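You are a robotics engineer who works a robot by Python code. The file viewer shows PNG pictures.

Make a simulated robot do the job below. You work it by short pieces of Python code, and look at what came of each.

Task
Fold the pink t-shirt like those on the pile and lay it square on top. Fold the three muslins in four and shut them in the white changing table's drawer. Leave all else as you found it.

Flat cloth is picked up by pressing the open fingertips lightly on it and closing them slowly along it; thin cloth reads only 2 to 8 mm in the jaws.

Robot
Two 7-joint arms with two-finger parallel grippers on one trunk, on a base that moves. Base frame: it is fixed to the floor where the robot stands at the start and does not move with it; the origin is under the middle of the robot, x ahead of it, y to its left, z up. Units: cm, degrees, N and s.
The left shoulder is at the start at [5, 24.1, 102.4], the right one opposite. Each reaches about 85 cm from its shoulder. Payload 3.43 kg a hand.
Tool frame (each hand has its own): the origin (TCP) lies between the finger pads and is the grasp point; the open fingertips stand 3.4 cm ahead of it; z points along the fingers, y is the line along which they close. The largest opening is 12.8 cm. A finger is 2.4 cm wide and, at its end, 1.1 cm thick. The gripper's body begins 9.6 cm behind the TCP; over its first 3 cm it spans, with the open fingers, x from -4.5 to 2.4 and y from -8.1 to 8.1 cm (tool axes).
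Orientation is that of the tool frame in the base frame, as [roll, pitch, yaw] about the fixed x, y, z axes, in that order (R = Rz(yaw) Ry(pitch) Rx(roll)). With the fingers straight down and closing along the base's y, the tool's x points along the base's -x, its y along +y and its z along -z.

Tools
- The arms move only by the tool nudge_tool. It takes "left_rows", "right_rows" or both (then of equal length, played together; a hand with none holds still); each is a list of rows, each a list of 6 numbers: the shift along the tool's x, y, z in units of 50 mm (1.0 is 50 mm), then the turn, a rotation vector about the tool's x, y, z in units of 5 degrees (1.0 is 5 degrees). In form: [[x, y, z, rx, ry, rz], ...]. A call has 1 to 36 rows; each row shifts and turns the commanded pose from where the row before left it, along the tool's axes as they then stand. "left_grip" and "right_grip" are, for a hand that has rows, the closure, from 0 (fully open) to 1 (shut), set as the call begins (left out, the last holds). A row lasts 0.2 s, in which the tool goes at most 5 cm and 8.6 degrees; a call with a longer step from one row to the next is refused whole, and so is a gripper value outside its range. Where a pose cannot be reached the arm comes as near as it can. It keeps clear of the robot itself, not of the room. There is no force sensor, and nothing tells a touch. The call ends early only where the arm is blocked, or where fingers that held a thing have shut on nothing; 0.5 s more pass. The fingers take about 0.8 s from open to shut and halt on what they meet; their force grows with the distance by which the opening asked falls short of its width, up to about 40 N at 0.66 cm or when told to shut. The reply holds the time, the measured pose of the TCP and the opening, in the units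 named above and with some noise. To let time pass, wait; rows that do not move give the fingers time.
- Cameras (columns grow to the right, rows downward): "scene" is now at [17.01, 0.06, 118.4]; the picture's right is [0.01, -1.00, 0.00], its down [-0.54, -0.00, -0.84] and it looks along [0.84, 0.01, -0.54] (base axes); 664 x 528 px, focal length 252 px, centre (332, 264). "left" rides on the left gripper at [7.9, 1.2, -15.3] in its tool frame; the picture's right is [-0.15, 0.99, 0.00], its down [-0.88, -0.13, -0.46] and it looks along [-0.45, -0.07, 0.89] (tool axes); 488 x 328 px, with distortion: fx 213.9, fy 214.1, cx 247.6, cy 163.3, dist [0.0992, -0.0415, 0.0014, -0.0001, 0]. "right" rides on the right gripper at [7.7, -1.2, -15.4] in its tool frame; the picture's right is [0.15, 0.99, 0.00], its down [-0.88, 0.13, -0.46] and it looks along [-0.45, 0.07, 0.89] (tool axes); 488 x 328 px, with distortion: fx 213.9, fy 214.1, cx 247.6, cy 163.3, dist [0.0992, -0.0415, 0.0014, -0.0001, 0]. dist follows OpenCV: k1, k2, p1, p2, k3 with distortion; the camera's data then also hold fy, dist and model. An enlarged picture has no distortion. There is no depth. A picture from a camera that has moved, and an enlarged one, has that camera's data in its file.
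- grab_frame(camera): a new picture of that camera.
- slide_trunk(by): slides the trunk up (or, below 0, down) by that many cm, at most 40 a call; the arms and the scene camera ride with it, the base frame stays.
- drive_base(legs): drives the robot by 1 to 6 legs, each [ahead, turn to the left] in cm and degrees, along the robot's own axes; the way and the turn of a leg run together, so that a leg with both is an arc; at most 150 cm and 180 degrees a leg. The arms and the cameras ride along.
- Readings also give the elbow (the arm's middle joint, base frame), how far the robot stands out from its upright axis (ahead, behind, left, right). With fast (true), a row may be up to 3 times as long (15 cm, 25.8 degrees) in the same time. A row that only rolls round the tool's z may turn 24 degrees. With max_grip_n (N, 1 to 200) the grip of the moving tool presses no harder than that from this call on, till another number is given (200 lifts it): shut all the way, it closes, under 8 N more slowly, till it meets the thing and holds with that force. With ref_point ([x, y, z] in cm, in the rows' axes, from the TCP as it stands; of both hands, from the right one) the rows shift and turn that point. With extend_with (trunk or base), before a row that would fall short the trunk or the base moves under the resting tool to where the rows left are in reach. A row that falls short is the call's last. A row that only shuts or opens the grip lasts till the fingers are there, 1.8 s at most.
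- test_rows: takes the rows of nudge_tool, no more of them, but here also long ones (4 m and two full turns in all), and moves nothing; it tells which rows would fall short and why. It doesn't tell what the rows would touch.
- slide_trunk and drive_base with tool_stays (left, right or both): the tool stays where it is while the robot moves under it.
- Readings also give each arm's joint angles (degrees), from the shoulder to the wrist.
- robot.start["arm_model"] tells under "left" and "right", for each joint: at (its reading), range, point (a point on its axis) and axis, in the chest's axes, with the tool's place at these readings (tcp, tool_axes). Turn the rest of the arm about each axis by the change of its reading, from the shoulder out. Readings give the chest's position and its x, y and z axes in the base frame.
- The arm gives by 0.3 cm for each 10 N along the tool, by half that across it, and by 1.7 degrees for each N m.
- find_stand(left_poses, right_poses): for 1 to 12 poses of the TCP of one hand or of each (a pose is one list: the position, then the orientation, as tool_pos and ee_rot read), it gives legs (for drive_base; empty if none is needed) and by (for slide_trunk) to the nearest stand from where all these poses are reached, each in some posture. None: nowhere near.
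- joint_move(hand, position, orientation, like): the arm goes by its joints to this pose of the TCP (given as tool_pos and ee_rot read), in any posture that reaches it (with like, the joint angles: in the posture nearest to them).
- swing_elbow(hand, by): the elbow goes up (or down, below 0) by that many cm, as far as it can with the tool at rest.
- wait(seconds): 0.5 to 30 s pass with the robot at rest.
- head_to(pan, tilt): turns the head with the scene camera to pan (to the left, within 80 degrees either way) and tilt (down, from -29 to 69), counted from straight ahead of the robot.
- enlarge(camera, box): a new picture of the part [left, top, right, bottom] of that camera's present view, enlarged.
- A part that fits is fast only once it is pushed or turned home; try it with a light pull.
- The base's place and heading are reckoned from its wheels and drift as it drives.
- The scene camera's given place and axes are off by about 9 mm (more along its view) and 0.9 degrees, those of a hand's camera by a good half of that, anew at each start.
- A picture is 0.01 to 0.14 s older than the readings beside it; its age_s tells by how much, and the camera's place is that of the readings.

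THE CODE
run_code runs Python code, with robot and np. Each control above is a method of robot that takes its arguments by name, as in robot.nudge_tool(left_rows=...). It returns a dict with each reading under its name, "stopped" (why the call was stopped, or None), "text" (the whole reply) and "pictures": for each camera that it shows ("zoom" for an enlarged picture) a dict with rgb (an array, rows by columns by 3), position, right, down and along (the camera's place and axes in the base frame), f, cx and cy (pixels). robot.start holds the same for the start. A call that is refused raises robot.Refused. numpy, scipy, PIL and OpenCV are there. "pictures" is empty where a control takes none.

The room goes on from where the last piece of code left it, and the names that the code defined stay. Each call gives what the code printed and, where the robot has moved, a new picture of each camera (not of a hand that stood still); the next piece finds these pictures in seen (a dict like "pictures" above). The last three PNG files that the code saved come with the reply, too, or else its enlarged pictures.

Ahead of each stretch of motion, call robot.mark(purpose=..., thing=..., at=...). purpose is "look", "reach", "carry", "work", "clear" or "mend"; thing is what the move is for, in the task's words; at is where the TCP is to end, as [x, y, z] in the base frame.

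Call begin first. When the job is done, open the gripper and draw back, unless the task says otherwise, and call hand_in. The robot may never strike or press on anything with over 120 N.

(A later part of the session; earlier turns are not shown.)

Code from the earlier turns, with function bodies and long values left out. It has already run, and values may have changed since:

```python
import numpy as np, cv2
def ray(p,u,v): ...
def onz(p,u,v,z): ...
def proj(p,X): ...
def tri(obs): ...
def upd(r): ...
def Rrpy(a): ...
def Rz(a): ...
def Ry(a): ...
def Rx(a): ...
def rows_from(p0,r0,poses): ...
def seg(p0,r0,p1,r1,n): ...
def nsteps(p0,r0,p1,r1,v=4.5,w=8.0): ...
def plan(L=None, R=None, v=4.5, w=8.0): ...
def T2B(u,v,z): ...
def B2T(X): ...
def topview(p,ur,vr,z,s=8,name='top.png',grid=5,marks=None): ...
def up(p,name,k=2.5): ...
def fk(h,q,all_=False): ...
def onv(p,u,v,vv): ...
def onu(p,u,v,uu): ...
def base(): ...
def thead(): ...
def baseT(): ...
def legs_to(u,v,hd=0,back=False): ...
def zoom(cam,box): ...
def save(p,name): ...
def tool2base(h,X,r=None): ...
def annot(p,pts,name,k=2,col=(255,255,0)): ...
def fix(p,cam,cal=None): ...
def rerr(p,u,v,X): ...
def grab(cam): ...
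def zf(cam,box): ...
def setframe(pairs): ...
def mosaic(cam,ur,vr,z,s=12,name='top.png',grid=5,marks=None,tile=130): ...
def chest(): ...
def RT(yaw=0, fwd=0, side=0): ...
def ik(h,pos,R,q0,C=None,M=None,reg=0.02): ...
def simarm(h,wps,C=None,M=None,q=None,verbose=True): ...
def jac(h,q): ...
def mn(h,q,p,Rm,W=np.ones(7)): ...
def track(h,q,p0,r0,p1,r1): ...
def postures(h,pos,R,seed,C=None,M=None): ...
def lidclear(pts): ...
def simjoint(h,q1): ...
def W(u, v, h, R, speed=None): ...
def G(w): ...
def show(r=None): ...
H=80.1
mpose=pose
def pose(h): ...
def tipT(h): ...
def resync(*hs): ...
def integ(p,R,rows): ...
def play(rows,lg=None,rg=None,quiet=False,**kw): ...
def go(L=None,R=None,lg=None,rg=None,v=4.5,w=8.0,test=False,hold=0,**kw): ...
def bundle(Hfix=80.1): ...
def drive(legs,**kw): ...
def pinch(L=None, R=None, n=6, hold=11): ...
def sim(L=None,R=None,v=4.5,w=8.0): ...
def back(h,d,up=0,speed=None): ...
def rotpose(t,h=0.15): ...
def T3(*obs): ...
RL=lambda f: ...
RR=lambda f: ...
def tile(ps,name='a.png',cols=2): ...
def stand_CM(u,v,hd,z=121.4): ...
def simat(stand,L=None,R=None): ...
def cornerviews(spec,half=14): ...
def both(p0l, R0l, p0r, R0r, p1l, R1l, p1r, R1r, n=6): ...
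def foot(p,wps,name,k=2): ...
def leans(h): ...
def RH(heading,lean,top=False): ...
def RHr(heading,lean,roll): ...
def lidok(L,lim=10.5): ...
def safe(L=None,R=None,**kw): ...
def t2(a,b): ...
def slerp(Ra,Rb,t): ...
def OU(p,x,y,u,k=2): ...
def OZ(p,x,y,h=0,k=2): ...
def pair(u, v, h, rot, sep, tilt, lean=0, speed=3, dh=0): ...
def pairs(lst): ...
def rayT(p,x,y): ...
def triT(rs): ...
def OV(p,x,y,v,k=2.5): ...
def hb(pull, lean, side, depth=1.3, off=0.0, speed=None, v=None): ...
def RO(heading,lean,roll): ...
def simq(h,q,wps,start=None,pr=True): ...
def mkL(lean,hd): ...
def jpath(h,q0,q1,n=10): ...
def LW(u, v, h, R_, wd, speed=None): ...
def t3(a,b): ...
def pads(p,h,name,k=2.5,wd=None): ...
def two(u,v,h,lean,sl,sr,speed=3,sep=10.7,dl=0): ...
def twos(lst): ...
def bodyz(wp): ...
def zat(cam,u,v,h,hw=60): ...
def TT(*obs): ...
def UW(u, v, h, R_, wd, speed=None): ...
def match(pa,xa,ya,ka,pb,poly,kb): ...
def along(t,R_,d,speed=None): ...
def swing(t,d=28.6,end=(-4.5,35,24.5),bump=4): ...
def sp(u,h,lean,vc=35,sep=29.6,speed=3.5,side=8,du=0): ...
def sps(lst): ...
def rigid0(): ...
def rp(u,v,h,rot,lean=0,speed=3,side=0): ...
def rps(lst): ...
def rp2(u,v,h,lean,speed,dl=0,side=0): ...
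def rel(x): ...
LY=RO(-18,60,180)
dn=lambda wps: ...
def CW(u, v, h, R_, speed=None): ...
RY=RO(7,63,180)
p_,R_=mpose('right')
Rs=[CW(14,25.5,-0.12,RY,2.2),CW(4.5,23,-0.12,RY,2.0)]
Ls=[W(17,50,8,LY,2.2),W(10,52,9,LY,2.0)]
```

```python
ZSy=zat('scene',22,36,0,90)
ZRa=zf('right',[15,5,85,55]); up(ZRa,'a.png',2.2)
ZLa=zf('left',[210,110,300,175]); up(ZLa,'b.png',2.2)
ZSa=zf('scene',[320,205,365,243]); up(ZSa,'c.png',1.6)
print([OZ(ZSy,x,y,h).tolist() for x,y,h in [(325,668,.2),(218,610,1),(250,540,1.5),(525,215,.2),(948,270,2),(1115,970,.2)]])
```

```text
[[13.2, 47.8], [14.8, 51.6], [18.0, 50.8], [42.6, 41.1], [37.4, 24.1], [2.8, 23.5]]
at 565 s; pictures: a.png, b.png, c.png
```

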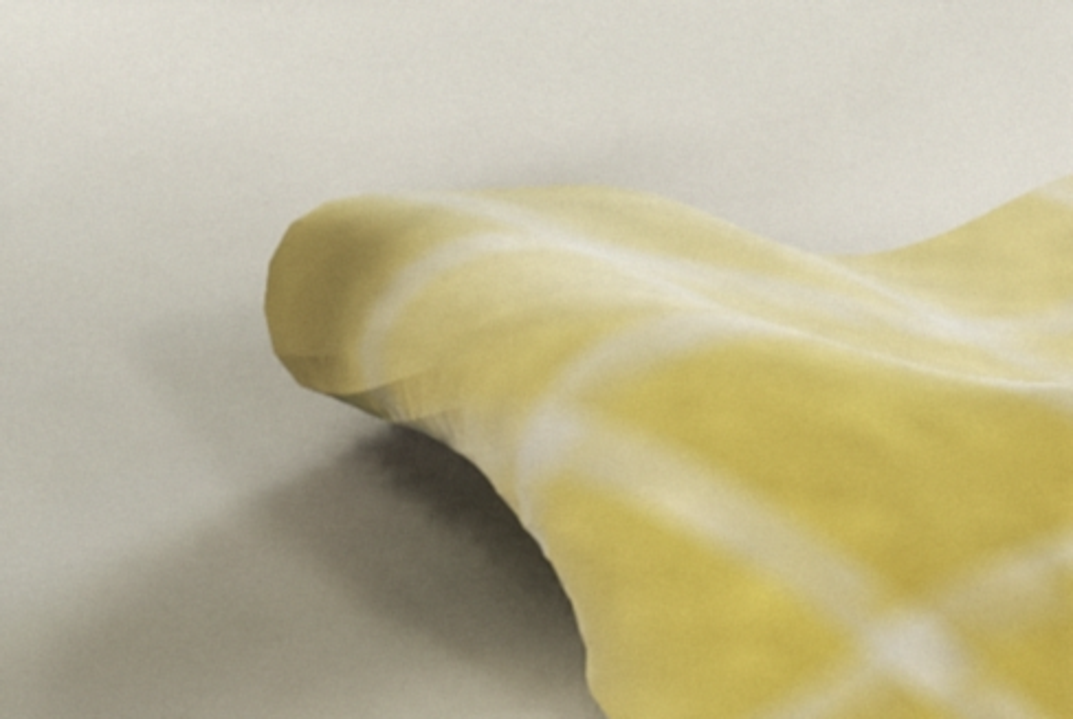

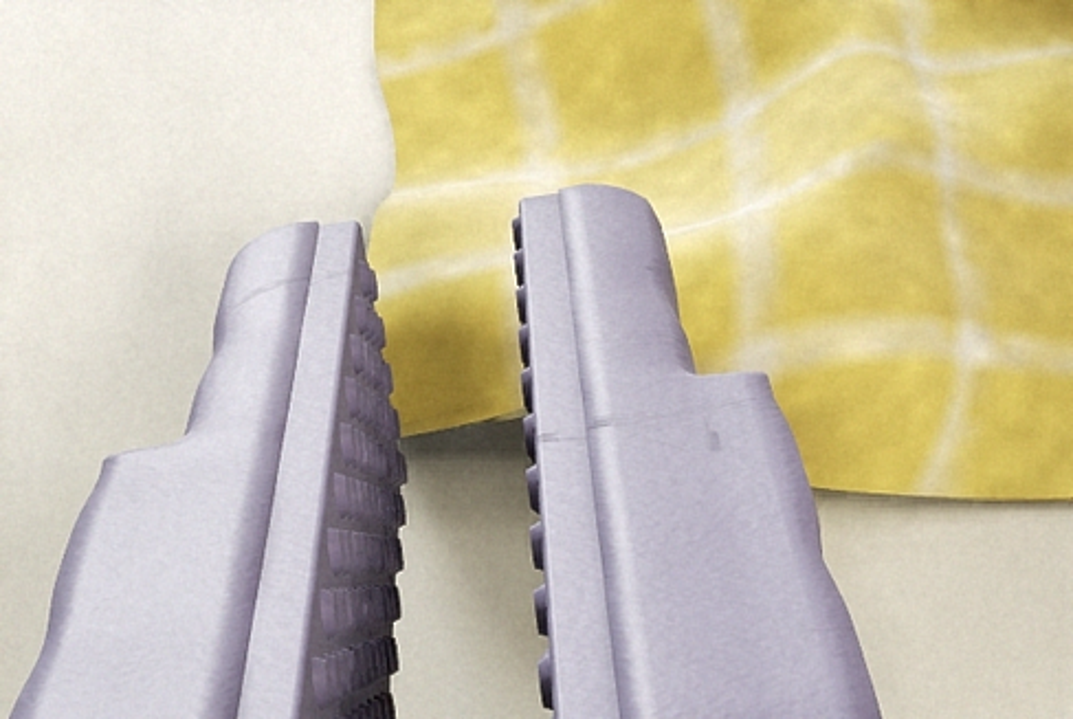

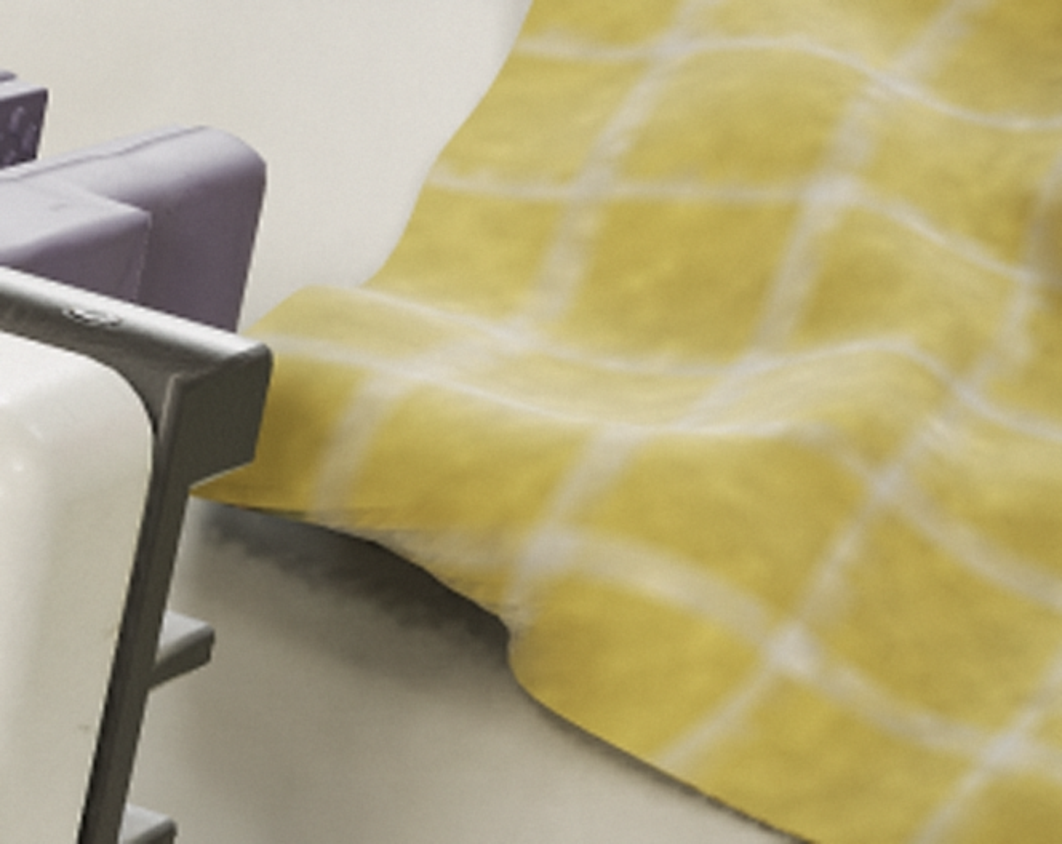

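```python
show()
mosaic('scene',(-4,50),(12,62),H+0.2,s=16,name='top.png')
pl=grab('left'); up(pl,'l.png',2.5)
ps=grab('scene'); up(ps,'s.png',1.6)
```

```text
t 564.6 stopped None
  left tip [10.05 52.06  8.96] w 1.2 q [  86   40 -104  121   16  -61  -91] elbow [-18.  88. 109.]
  right tip [ 5.12 23.14  1.07] w 0.0 q [  72   63 -112  129  -13  -61  -78] elbow [-28.  -6. 106.]
at 565 s; pictures: top.png, l.png, s.png
```

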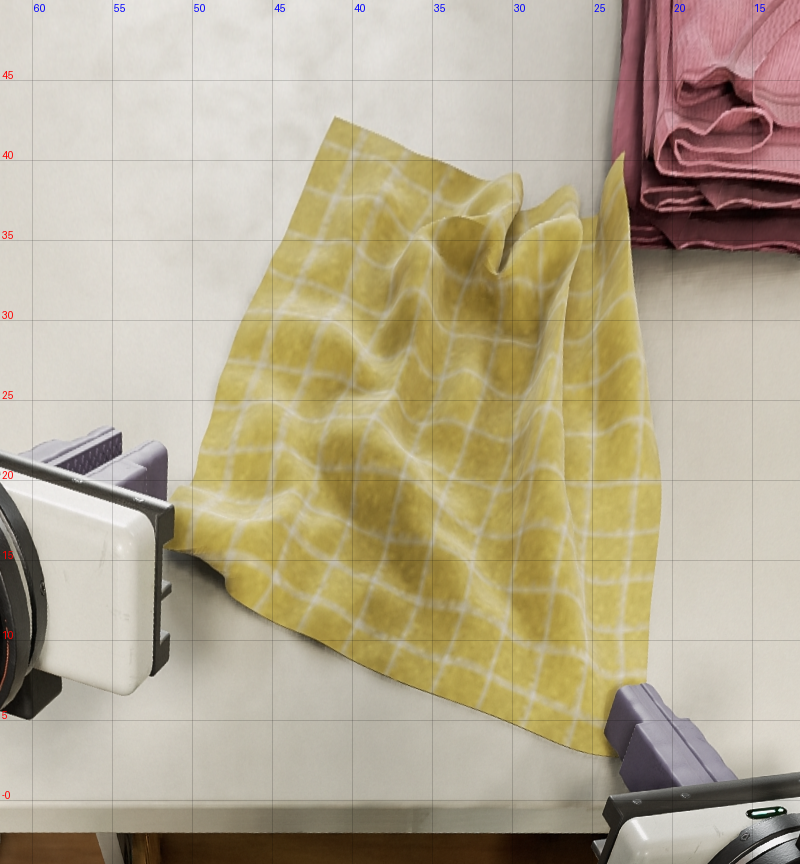

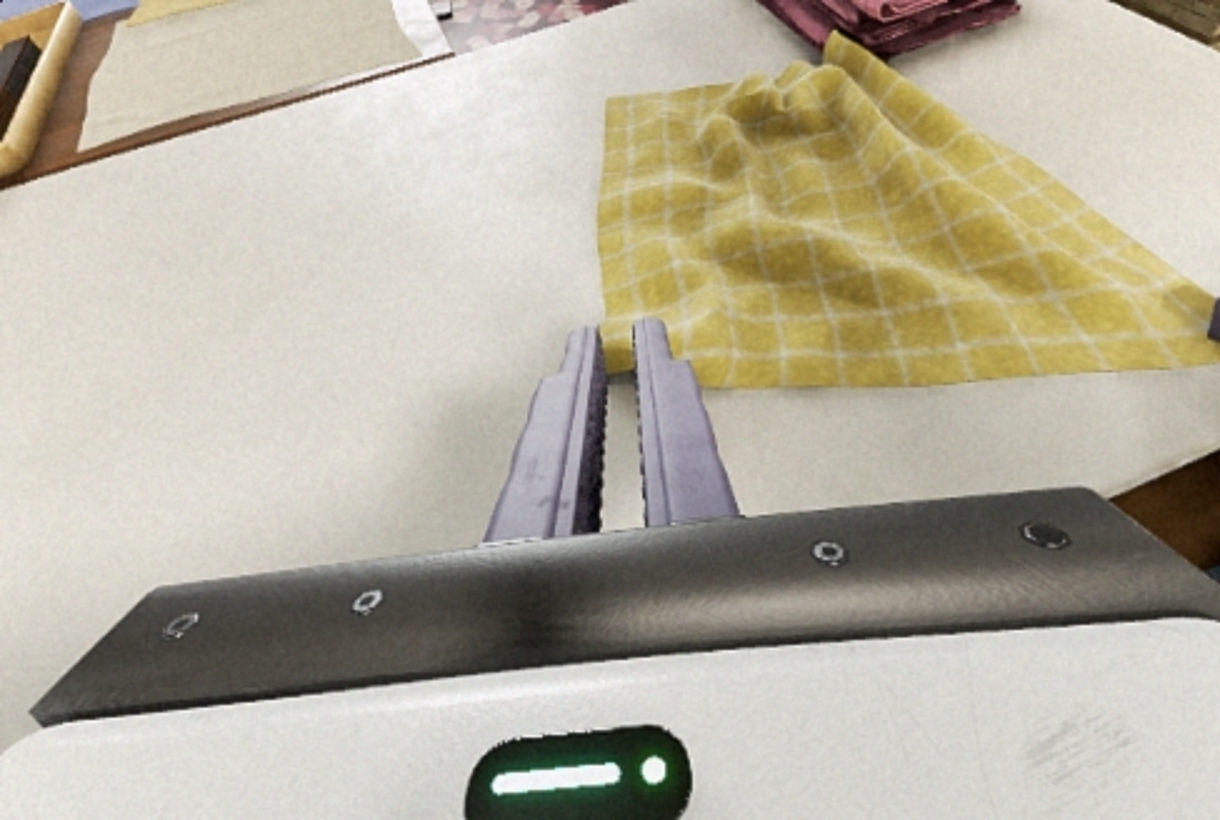

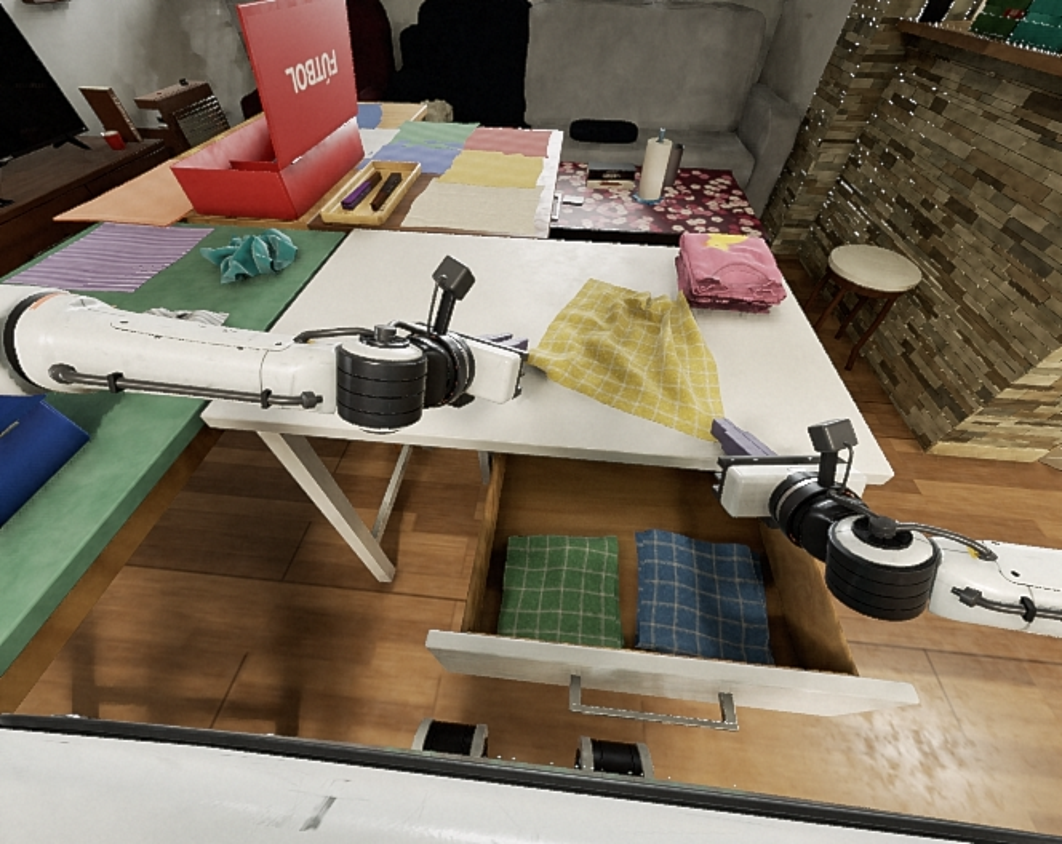

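```python
a=zat('scene',15,50,1,22); b=zat('left',15,50,1,45); c=zat('right',15,50,1,30)
up(a,'a.png',1.5); up(b,'b.png',2); up(c,'c.png',2)
print(B2T(a['position']),B2T(b['position']),B2T(c['position']))
```

```text
[-32.9   46.39 124.27] [ -2.55  55.12 104.5 ] [-8.35 22.66 96.33]
at 565 s; pictures: a.png, b.png, c.png
```

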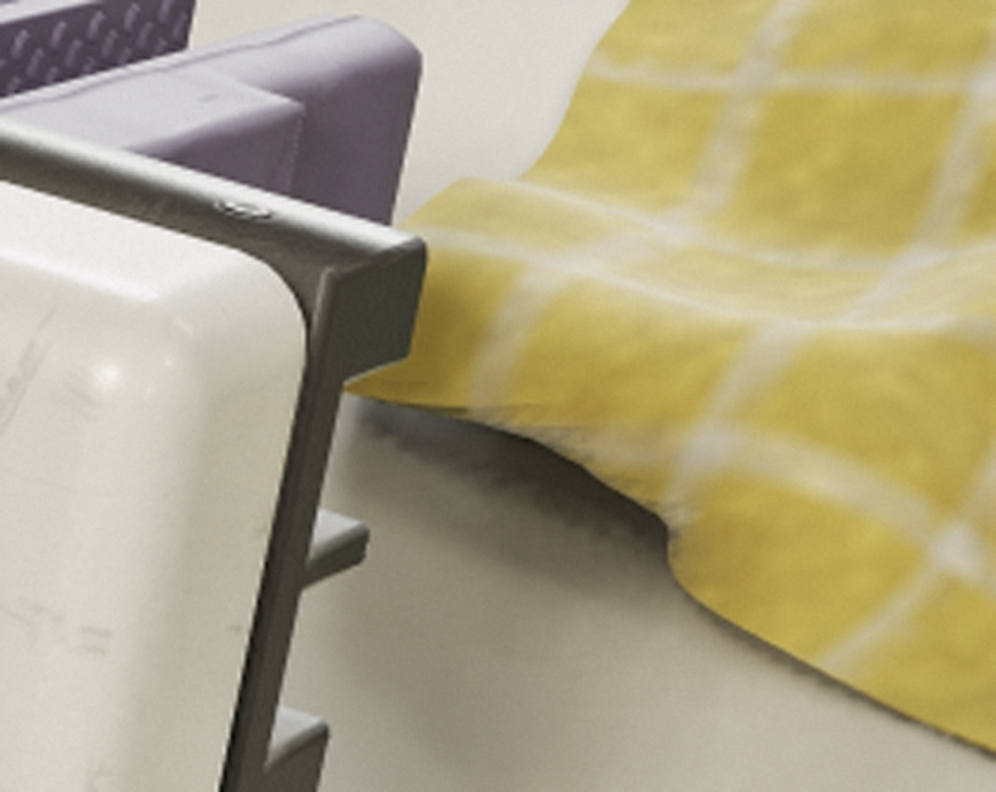

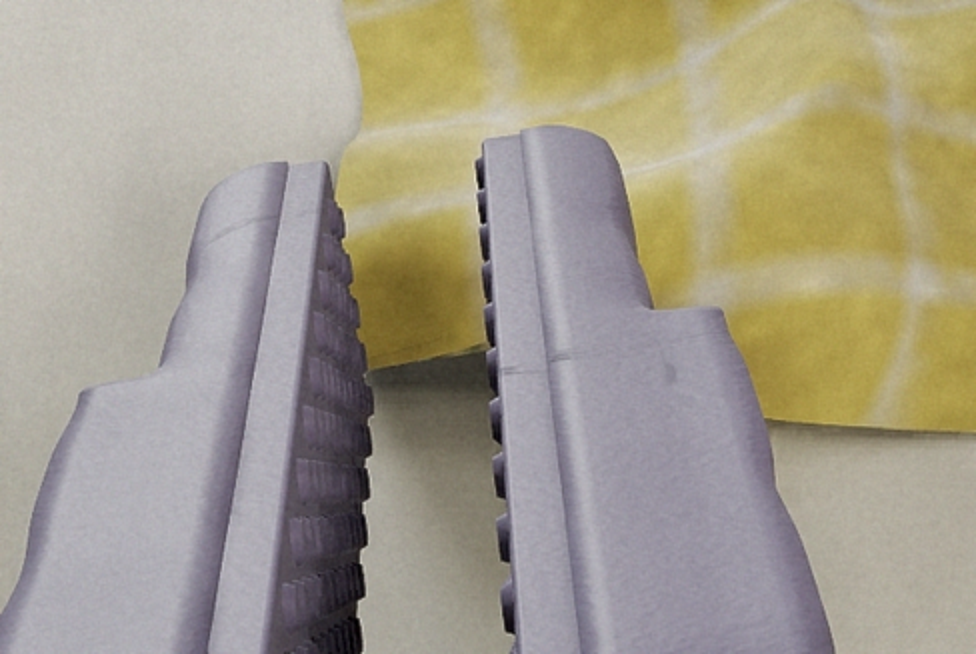

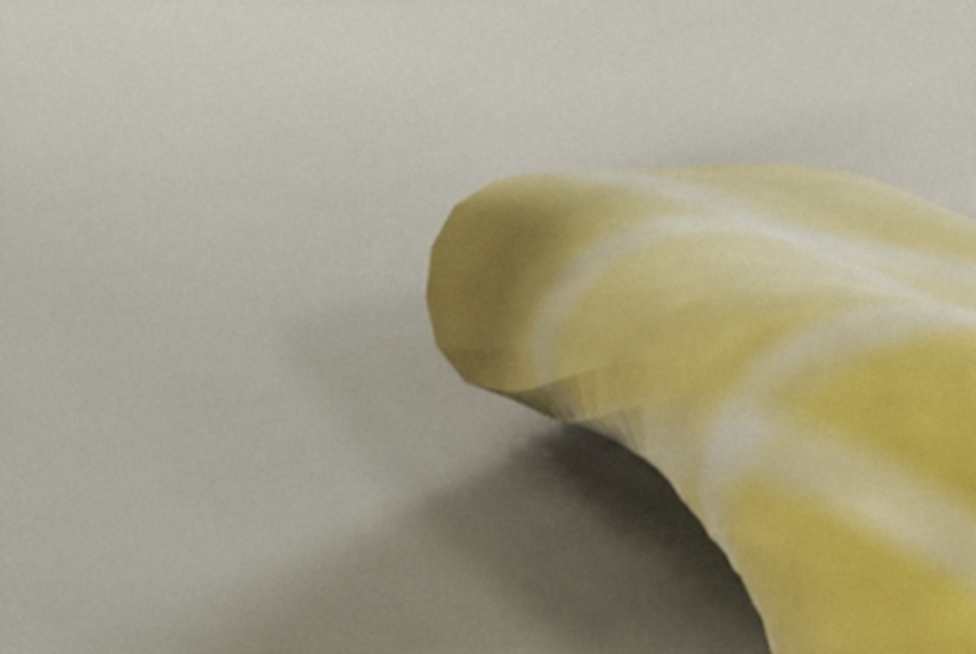

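```python
print(TT((a,585,68,1.5),(b,346,20,2)))
print(TT((a,520,182,1.5),(b,358,135,2)))
print(TT((a,720,440,1.5),(b,708,280,2),(c,740,430,2)))
print(TT((a,545,265,1.5),(c,690,220,2)))
print(TT((a,345,388,1.5),(b,368,371,2),(c,468,383,2)))
Dp=np.array([4.5,23.])
def arcP(u,r): return u,Dp[1]+np.sqrt(r*r-(u-Dp[0])**2)
L1=[W(17,49.3,6,RT(235,25,-18),3.5),W(21,47.5,2.5,RT(248,0,0),3),W(21,47.5,0.6,RT(248,0,0),1.5)]
L2=[W(21,47.5,-0.1,RT(248,0,0),0.6)]+[W(*arcP(u,r),-0.1,RT(y,0,0),2) for u,r,y in ((15,29.8,258),(9,30.1,267),(2.8,30.3,274))]
sim(L=L1+L2)
print(safe(L=L1+L2))
```

```text
(array([21.65, 49.56,  0.34]), 0.01)
(array([19.61, 50.18,  0.2 ]), 0.03)
(array([14.14, 47.41,  1.31]), 0.08)
(array([16.79, 49.67,  1.28]), 0.1)
(array([15.89, 51.67, -0.01]), 0.21)
l [15.6 50.4 89. ] q [ 82  23 -82  76  74 -64 -76] err 0.0 elbow [-14.  80. 108.] wrist [  6.  58. 109.] lid 16.7
l [21.  47.5 86. ] q [ 85 -13 -58  10  57 -89 -91] err 6.4 elbow [-13.  61. 110.] wrist [ 15.  51. 110.] lid 27.0
l [21.  47.5 84.1] q [ 84 -13 -57  10  56 -87 -91] err 6.4 elbow [-13.  61. 109.] wrist [ 15.  51. 108.] lid 34.7
l [21.  47.5 83.4] q [ 83 -13 -57  10  55 -87 -91] err 6.4 elbow [-13.  61. 109.] wrist [ 15.  51. 107.] lid 34.7
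l [15.  50.9 83.4] q [ 86 -11 -90  15  89 -86 -77] err 4.1 elbow [-13.  62. 109.] wrist [ 15.  51. 107.] lid 34.7
l [ 9.  52.8 83.4] q [ 86  12 -91  60  87 -86 -44] err 0.0 elbow [-12.  74. 109.] wrist [  9.  53. 107.] lid 30.1
l [ 2.8 53.3 83.4] q [ 86  21 -92  82  86 -86 -25] err 0.0 elbow [-13.  79. 109.] wrist [  3.  53. 107.] lid 25.5
32 rows: left hand would fall short: row 15, 16, 18 (row 15: the arm is stretched; short by 1.1 cm and 6.0 degrees; another posture of the arm reaches the last pose; with extend_with the robot looks for a place from which the rows are in reach)
False
at 565 s; pictures: scene
```

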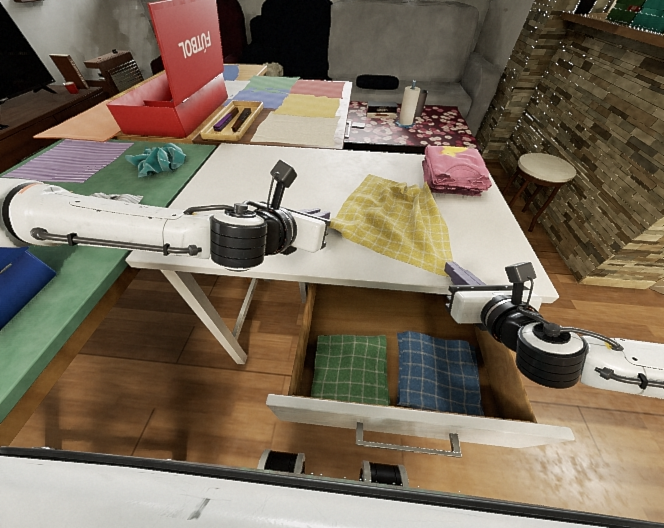

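```python
L1=[CW(17,47.5,4,RO(-22,48,180),3.5),CW(20.6,45.3,1.3,RO(-24,42,180),2.2),CW(20.6,45.3,0.4,RO(-24,42,180),0.9),CW(20.6,45.3,-0.12,RO(-24,42,180),0.5)]
L2=[CW(*arcP(u,r),-0.12,RO(y,42,180),2) for u,r,y in ((16,27.5,-13),(11,27.6,-2),(6.5,27.7,7),(3.0,27.7,13))]
sim(L=L1+L2)
print(safe(L=L1+L2))
```

```text
l [15.4 48.1 87.3] q [  91   24 -106   92   44  -47 -110] err 0.0 elbow [-14.  81. 111.] wrist [ -1.  55. 103.] lid 17.3
l [19.3 45.9 84.7] q [  90   14 -108   72   62  -41 -128] err 0.0 elbow [-12.  75. 111.] wrist [  5.  52. 102.] lid 25.2
l [19.3 45.9 83.8] q [  89   14 -108   72   61  -40 -127] err 0.0 elbow [-12.  75. 110.] wrist [  5.  52. 101.] lid 28.9
l [19.3 45.9 83.3] q [  88   14 -108   71   60  -40 -127] err 0.0 elbow [-12.  75. 110.] wrist [  5.  52. 101.] lid 28.9
l [14.7 48.3 83.3] q [  90   18 -109   87   47  -53 -103] err 0.0 elbow [-13.  78. 111.] wrist [ -1.  52. 101.] lid 26.5
l [ 9.6 49.9 83.3] q [  89   19 -109   99   42  -68  -86] err 0.0 elbow [-13.  78. 111.] wrist [ -6.  50. 101.] lid 26.0
l [ 5.1 50.5 83.3] q [  88   18 -108  106   41  -81  -74] err 0.0 elbow [-13.  77. 110.] wrist [-11.  49. 101.] lid 26.4
l [ 1.7 50.3 83.3] q [  87   15 -107  110   42  -90  -65] err 0.0 elbow [-13.  76. 109.] wrist [-14.  47. 101.] lid 27.6
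20 rows: every row is in reach
True
at 565 s; pictures: scene
```

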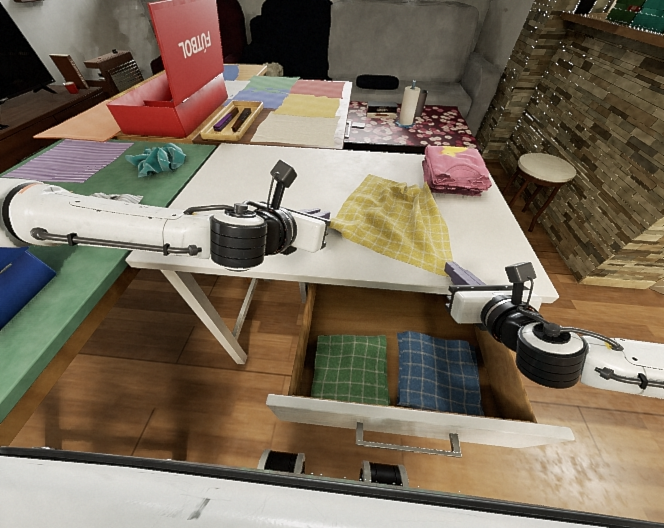

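```python
L2=[CW(*arcP(u,r),-0.12,RO(y,l,180),2) for u,r,y,l in ((16,27.5,-13,42),(11,27.6,-3,42),(6.5,27.7,5,42),(3.0,27.7,10,42))]
robot.mark(purpose='reach',thing='yellow muslin',at=list(map(float,L1[-1][0])))
r=go(L=L1,lg=1); show()
robot.mark(purpose='work',thing='yellow muslin',at=list(map(float,L2[-1][0])))
r=go(L=L2); show()
a=zat('scene',0,52,0,40); b=zat('left',0,54,0,110); c=zat('right',0,52,0,60)
up(a,'a.png',1.5); up(b,'b.png',2); up(c,'c.png',2)
```

```text
t 566.5 stopped None
  left tip [21.43 44.88  0.82] w 0.0 q [  88   14 -107   71   60  -40 -128] elbow [-12.  75. 110.]
  right tip [ 5.03 23.17  1.07] w 0.0 q [  72   63 -112  129  -13  -61  -78] elbow [-28.  -6. 106.]
t 566.5 stopped None
  left tip [21.43 44.88  0.82] w 0.0 q [  88   14 -107   71   60  -40 -128] elbow [-12.  75. 110.]
  right tip [ 5.03 23.17  1.07] w 0.0 q [  72   63 -112  129  -13  -61  -78] elbow [-28.  -6. 106.]
t 569.2 stopped None
  left tip [ 3.9  50.82  0.82] w 0.0 q [  87   17 -107  112   40  -88  -68] elbow [-13.  77. 109.]
  right tip [ 5.04 23.16  1.07] w 0.0 q [  72   63 -112  129  -13  -61  -78] elbow [-28.  -6. 106.]
t 569.2 stopped None
  left tip [ 3.9  50.82  0.82] w 0.0 q [  87   17 -107  112   40  -88  -68] elbow [-13.  77. 109.]
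  right tip [ 5.04 23.16  1.07] w 0.0 q [  72   63 -112  129  -13  -61  -78] elbow [-28.  -6. 106.]
at 571 s; pictures: scene, left, a.png, b.png, c.png
```

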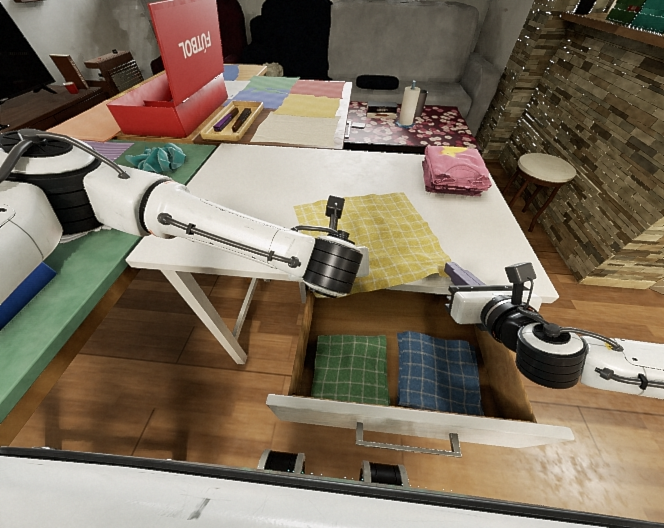

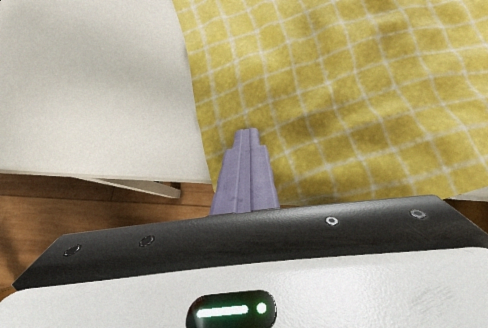

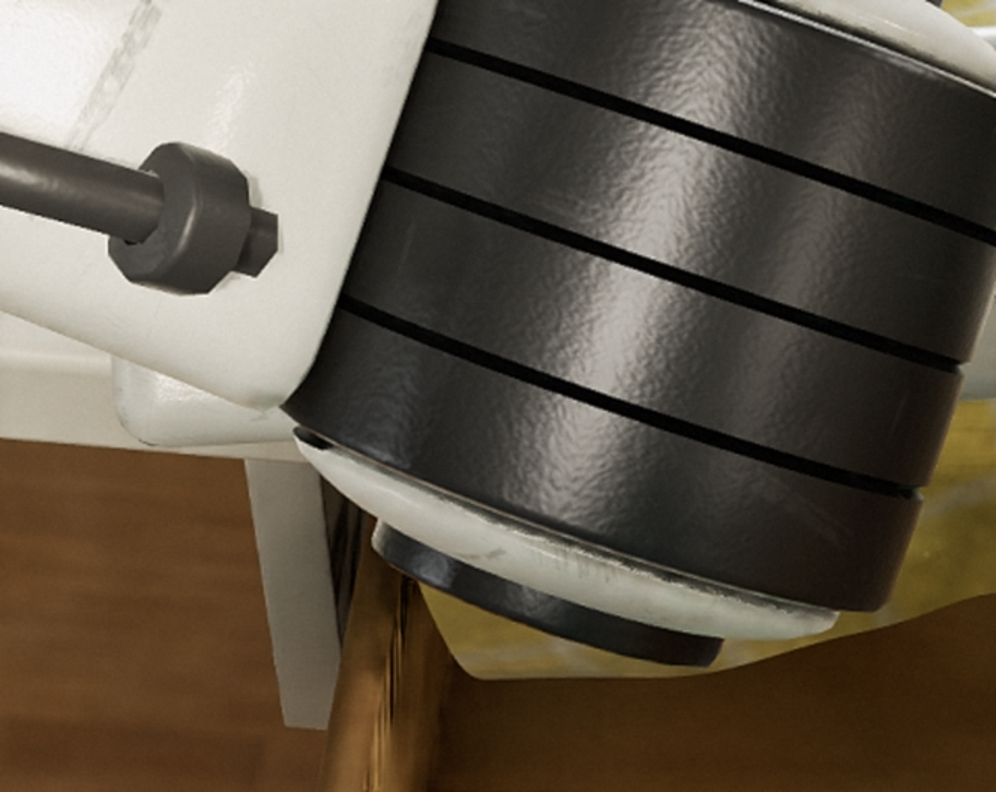

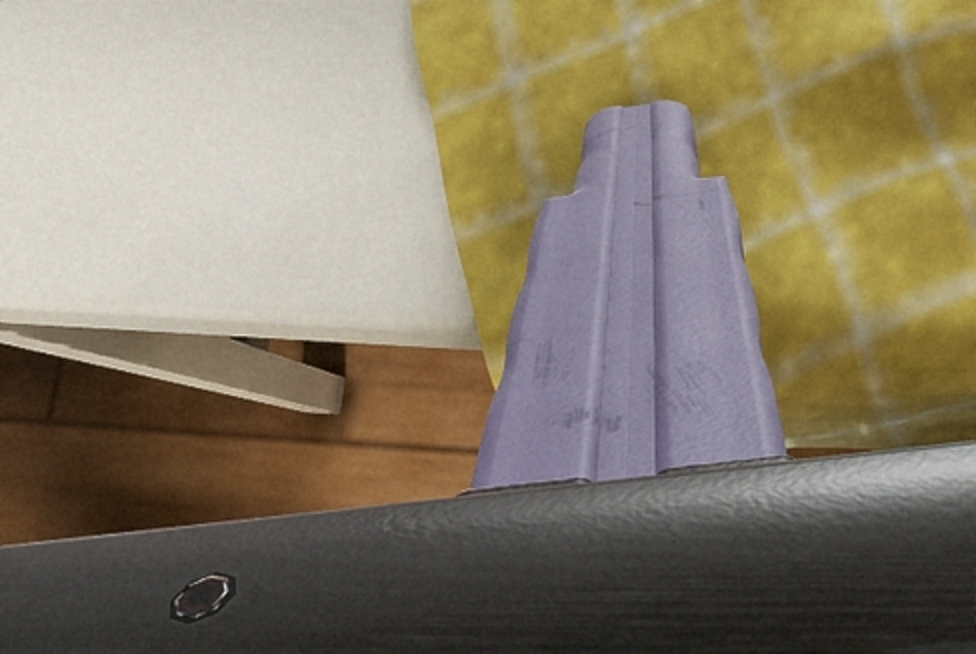

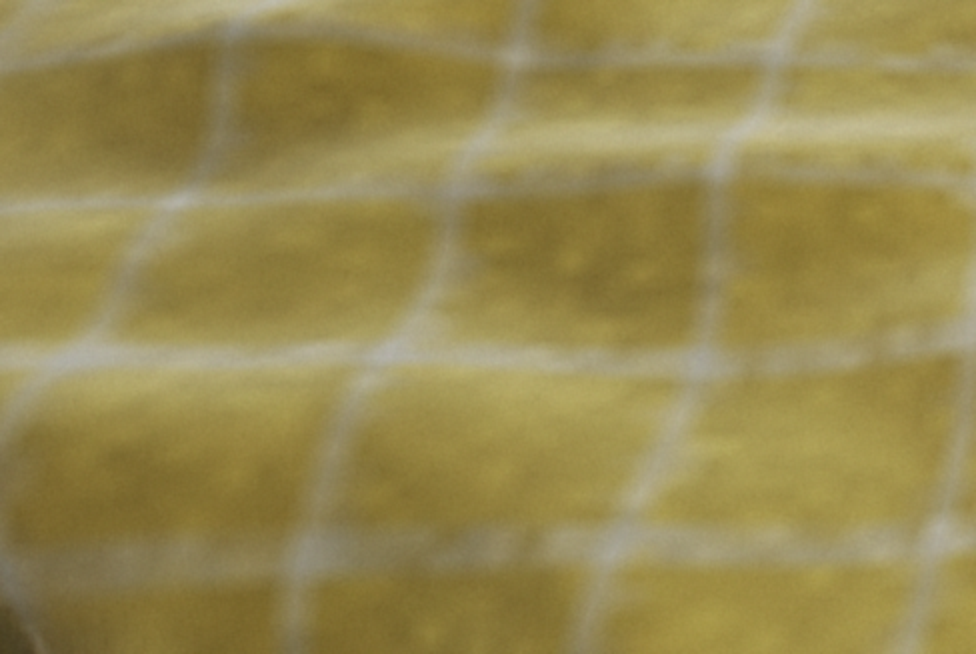

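```python
pr=grab('right'); up(pr,'r.png',2.5)
a=zat('scene',-2,45,-2,45); up(a,'a.png',1.5)
print(OU(a,475*1.0,680*1.0,-2.5,1.5) if 'OU' in globals() else None)
```

```text
[-2.5  44.91 67.1 ]
at 571 s; pictures: r.png, a.png
```

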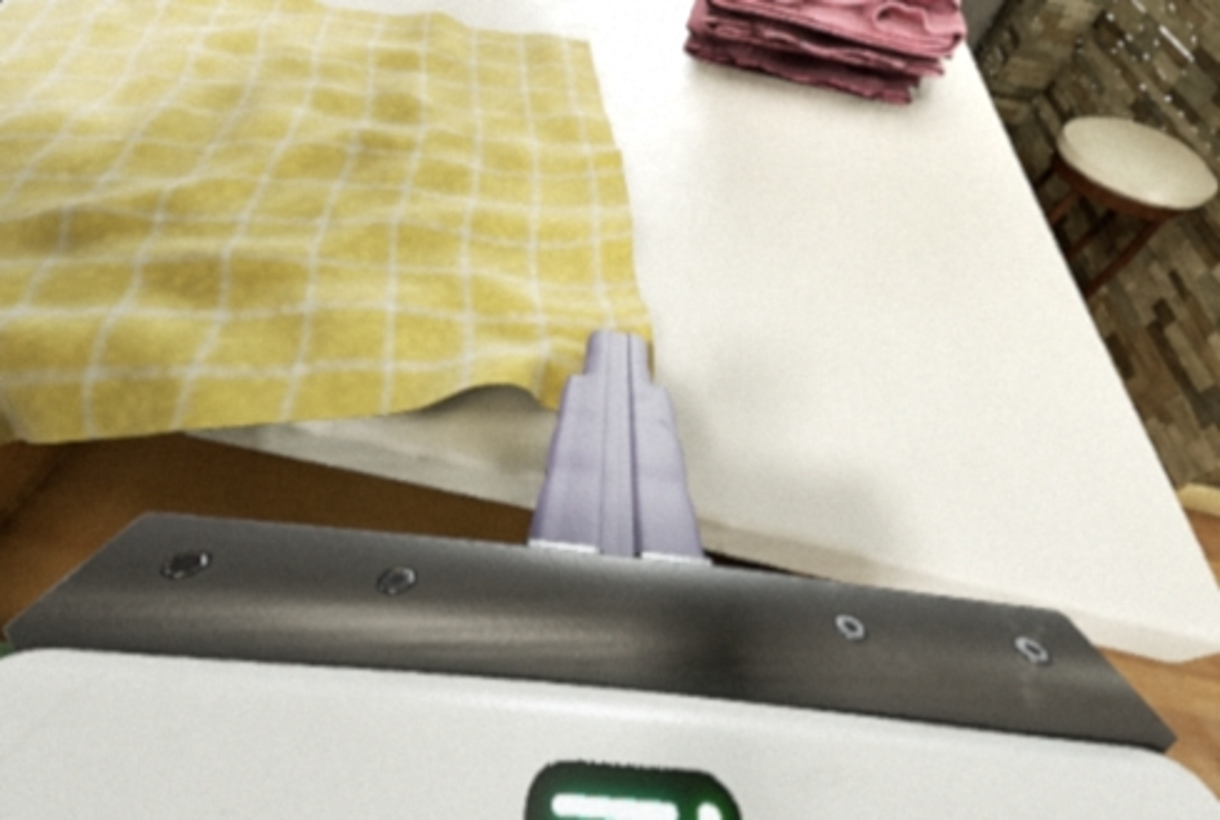

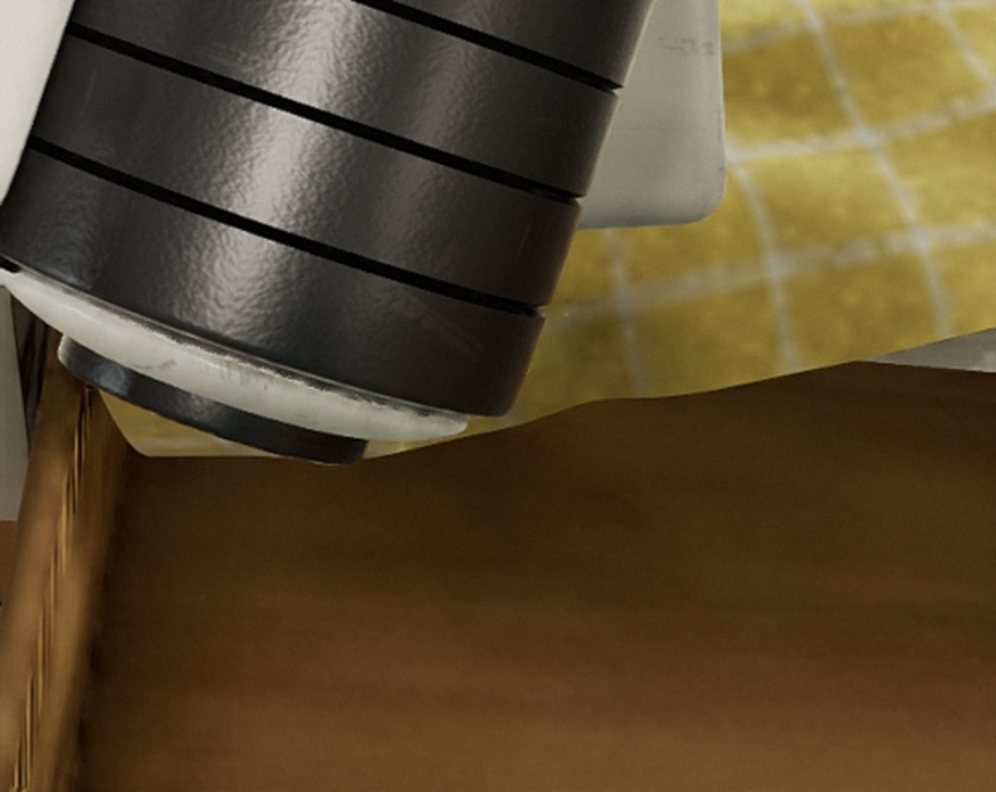

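```python
L3=[CW(6.5,50.8,-0.12,RO(4,42,180),1.3),CW(10.6,50.4,-0.12,RO(-3,42,180),1.3)]
robot.mark(purpose='work',thing='yellow muslin',at=list(map(float,L3[-1][0])))
r=go(L=L3); show()
a=zat('scene',2,50,0,45); b=zat('left',3,53,0,110)
up(a,'a.png',1.5); up(b,'b.png',2); pr=grab('right'); up(pr,'r.png',2)
```

```text
t 572.4 stopped None
  left tip [11.44 50.34  0.83] w 0.0 q [  90   21 -109  101   41  -68  -87] elbow [-13.  79. 110.]
  right tip [ 5.02 23.16  1.07] w 0.0 q [  72   63 -112  129  -13  -61  -78] elbow [-28.  -6. 106.]
t 572.4 stopped None
  left tip [11.44 50.34  0.83] w 0.0 q [  90   21 -109  101   41  -68  -87] elbow [-13.  79. 110.]
  right tip [ 5.02 23.16  1.07] w 0.0 q [  72   63 -112  129  -13  -61  -78] elbow [-28.  -6. 106.]
at 572 s; pictures: scene, left, a.png, b.png, r.png
```

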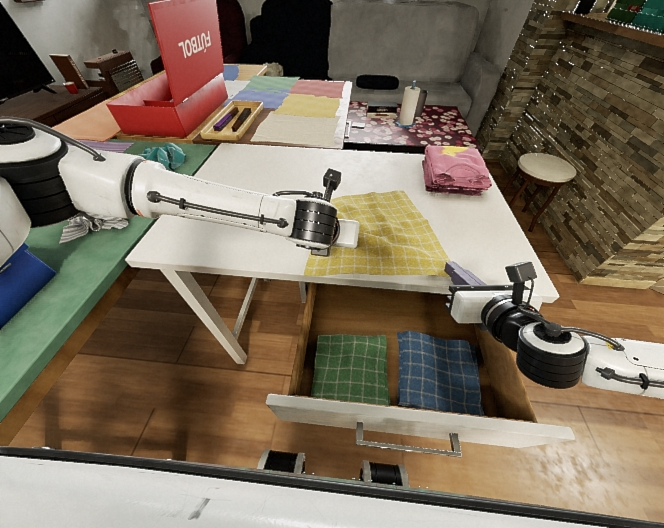

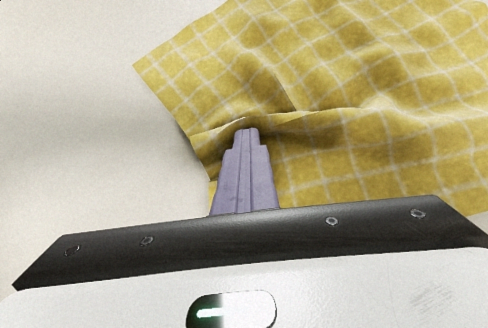

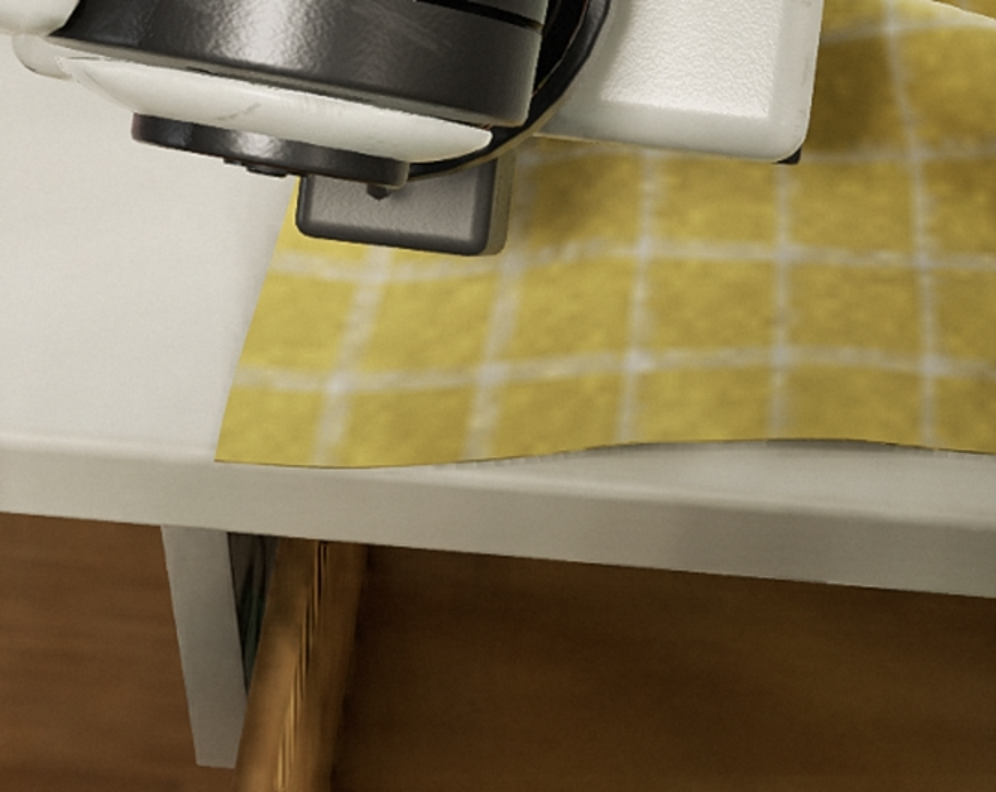

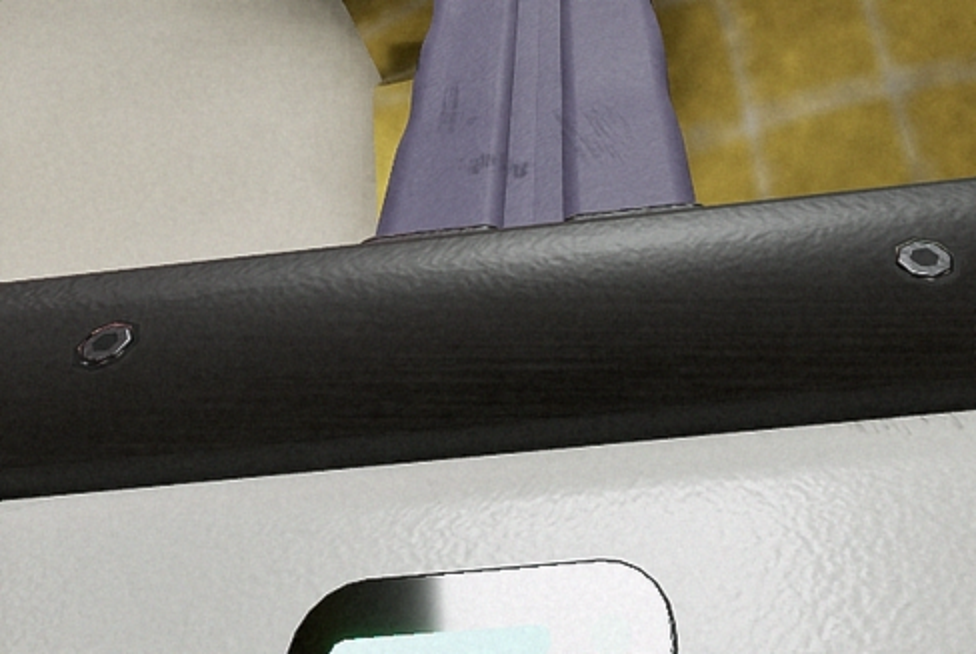

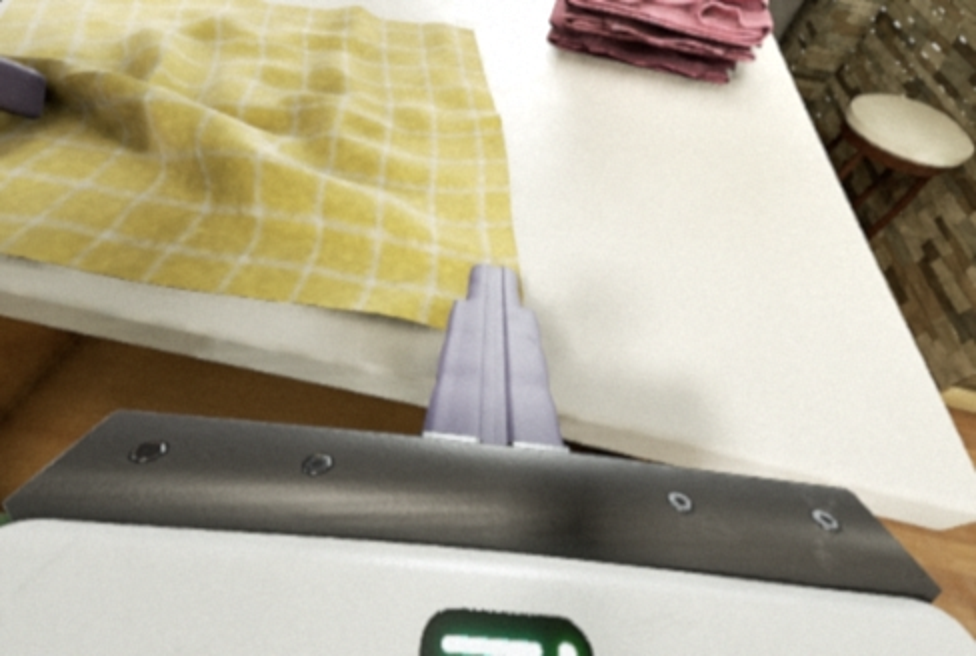

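```python
print(OZ(a,217,460,0.15,1.5), OZ(a,400,466,0.15,1.5), OZ(a,990,455,0.15,1.5))
robot.mark(purpose='clear',thing='yellow muslin',at=list(map(float,pose('left')[0]+[0,0,10])))
r=upd(robot.slide_trunk(by=10)); resync(); show()
mosaic('scene',(-4,40),(14,62),H+0.2,s=16,name='top.png')
```

```text
[-0.3 55.3] [-0.1 51.6] [ 1.4 40.1]
t 574.1 stopped None
  left tip [11.53 50.33 10.64] w 0.0 q [  90   21 -109  101   41  -68  -87] elbow [-13.  79. 120.]
  right tip [ 5.05 23.13 10.86] w 0.0 q [  74   62 -114  129  -12  -61  -77] elbow [-28.  -5. 116.]
at 574 s; pictures: scene, right, left, top.png
```

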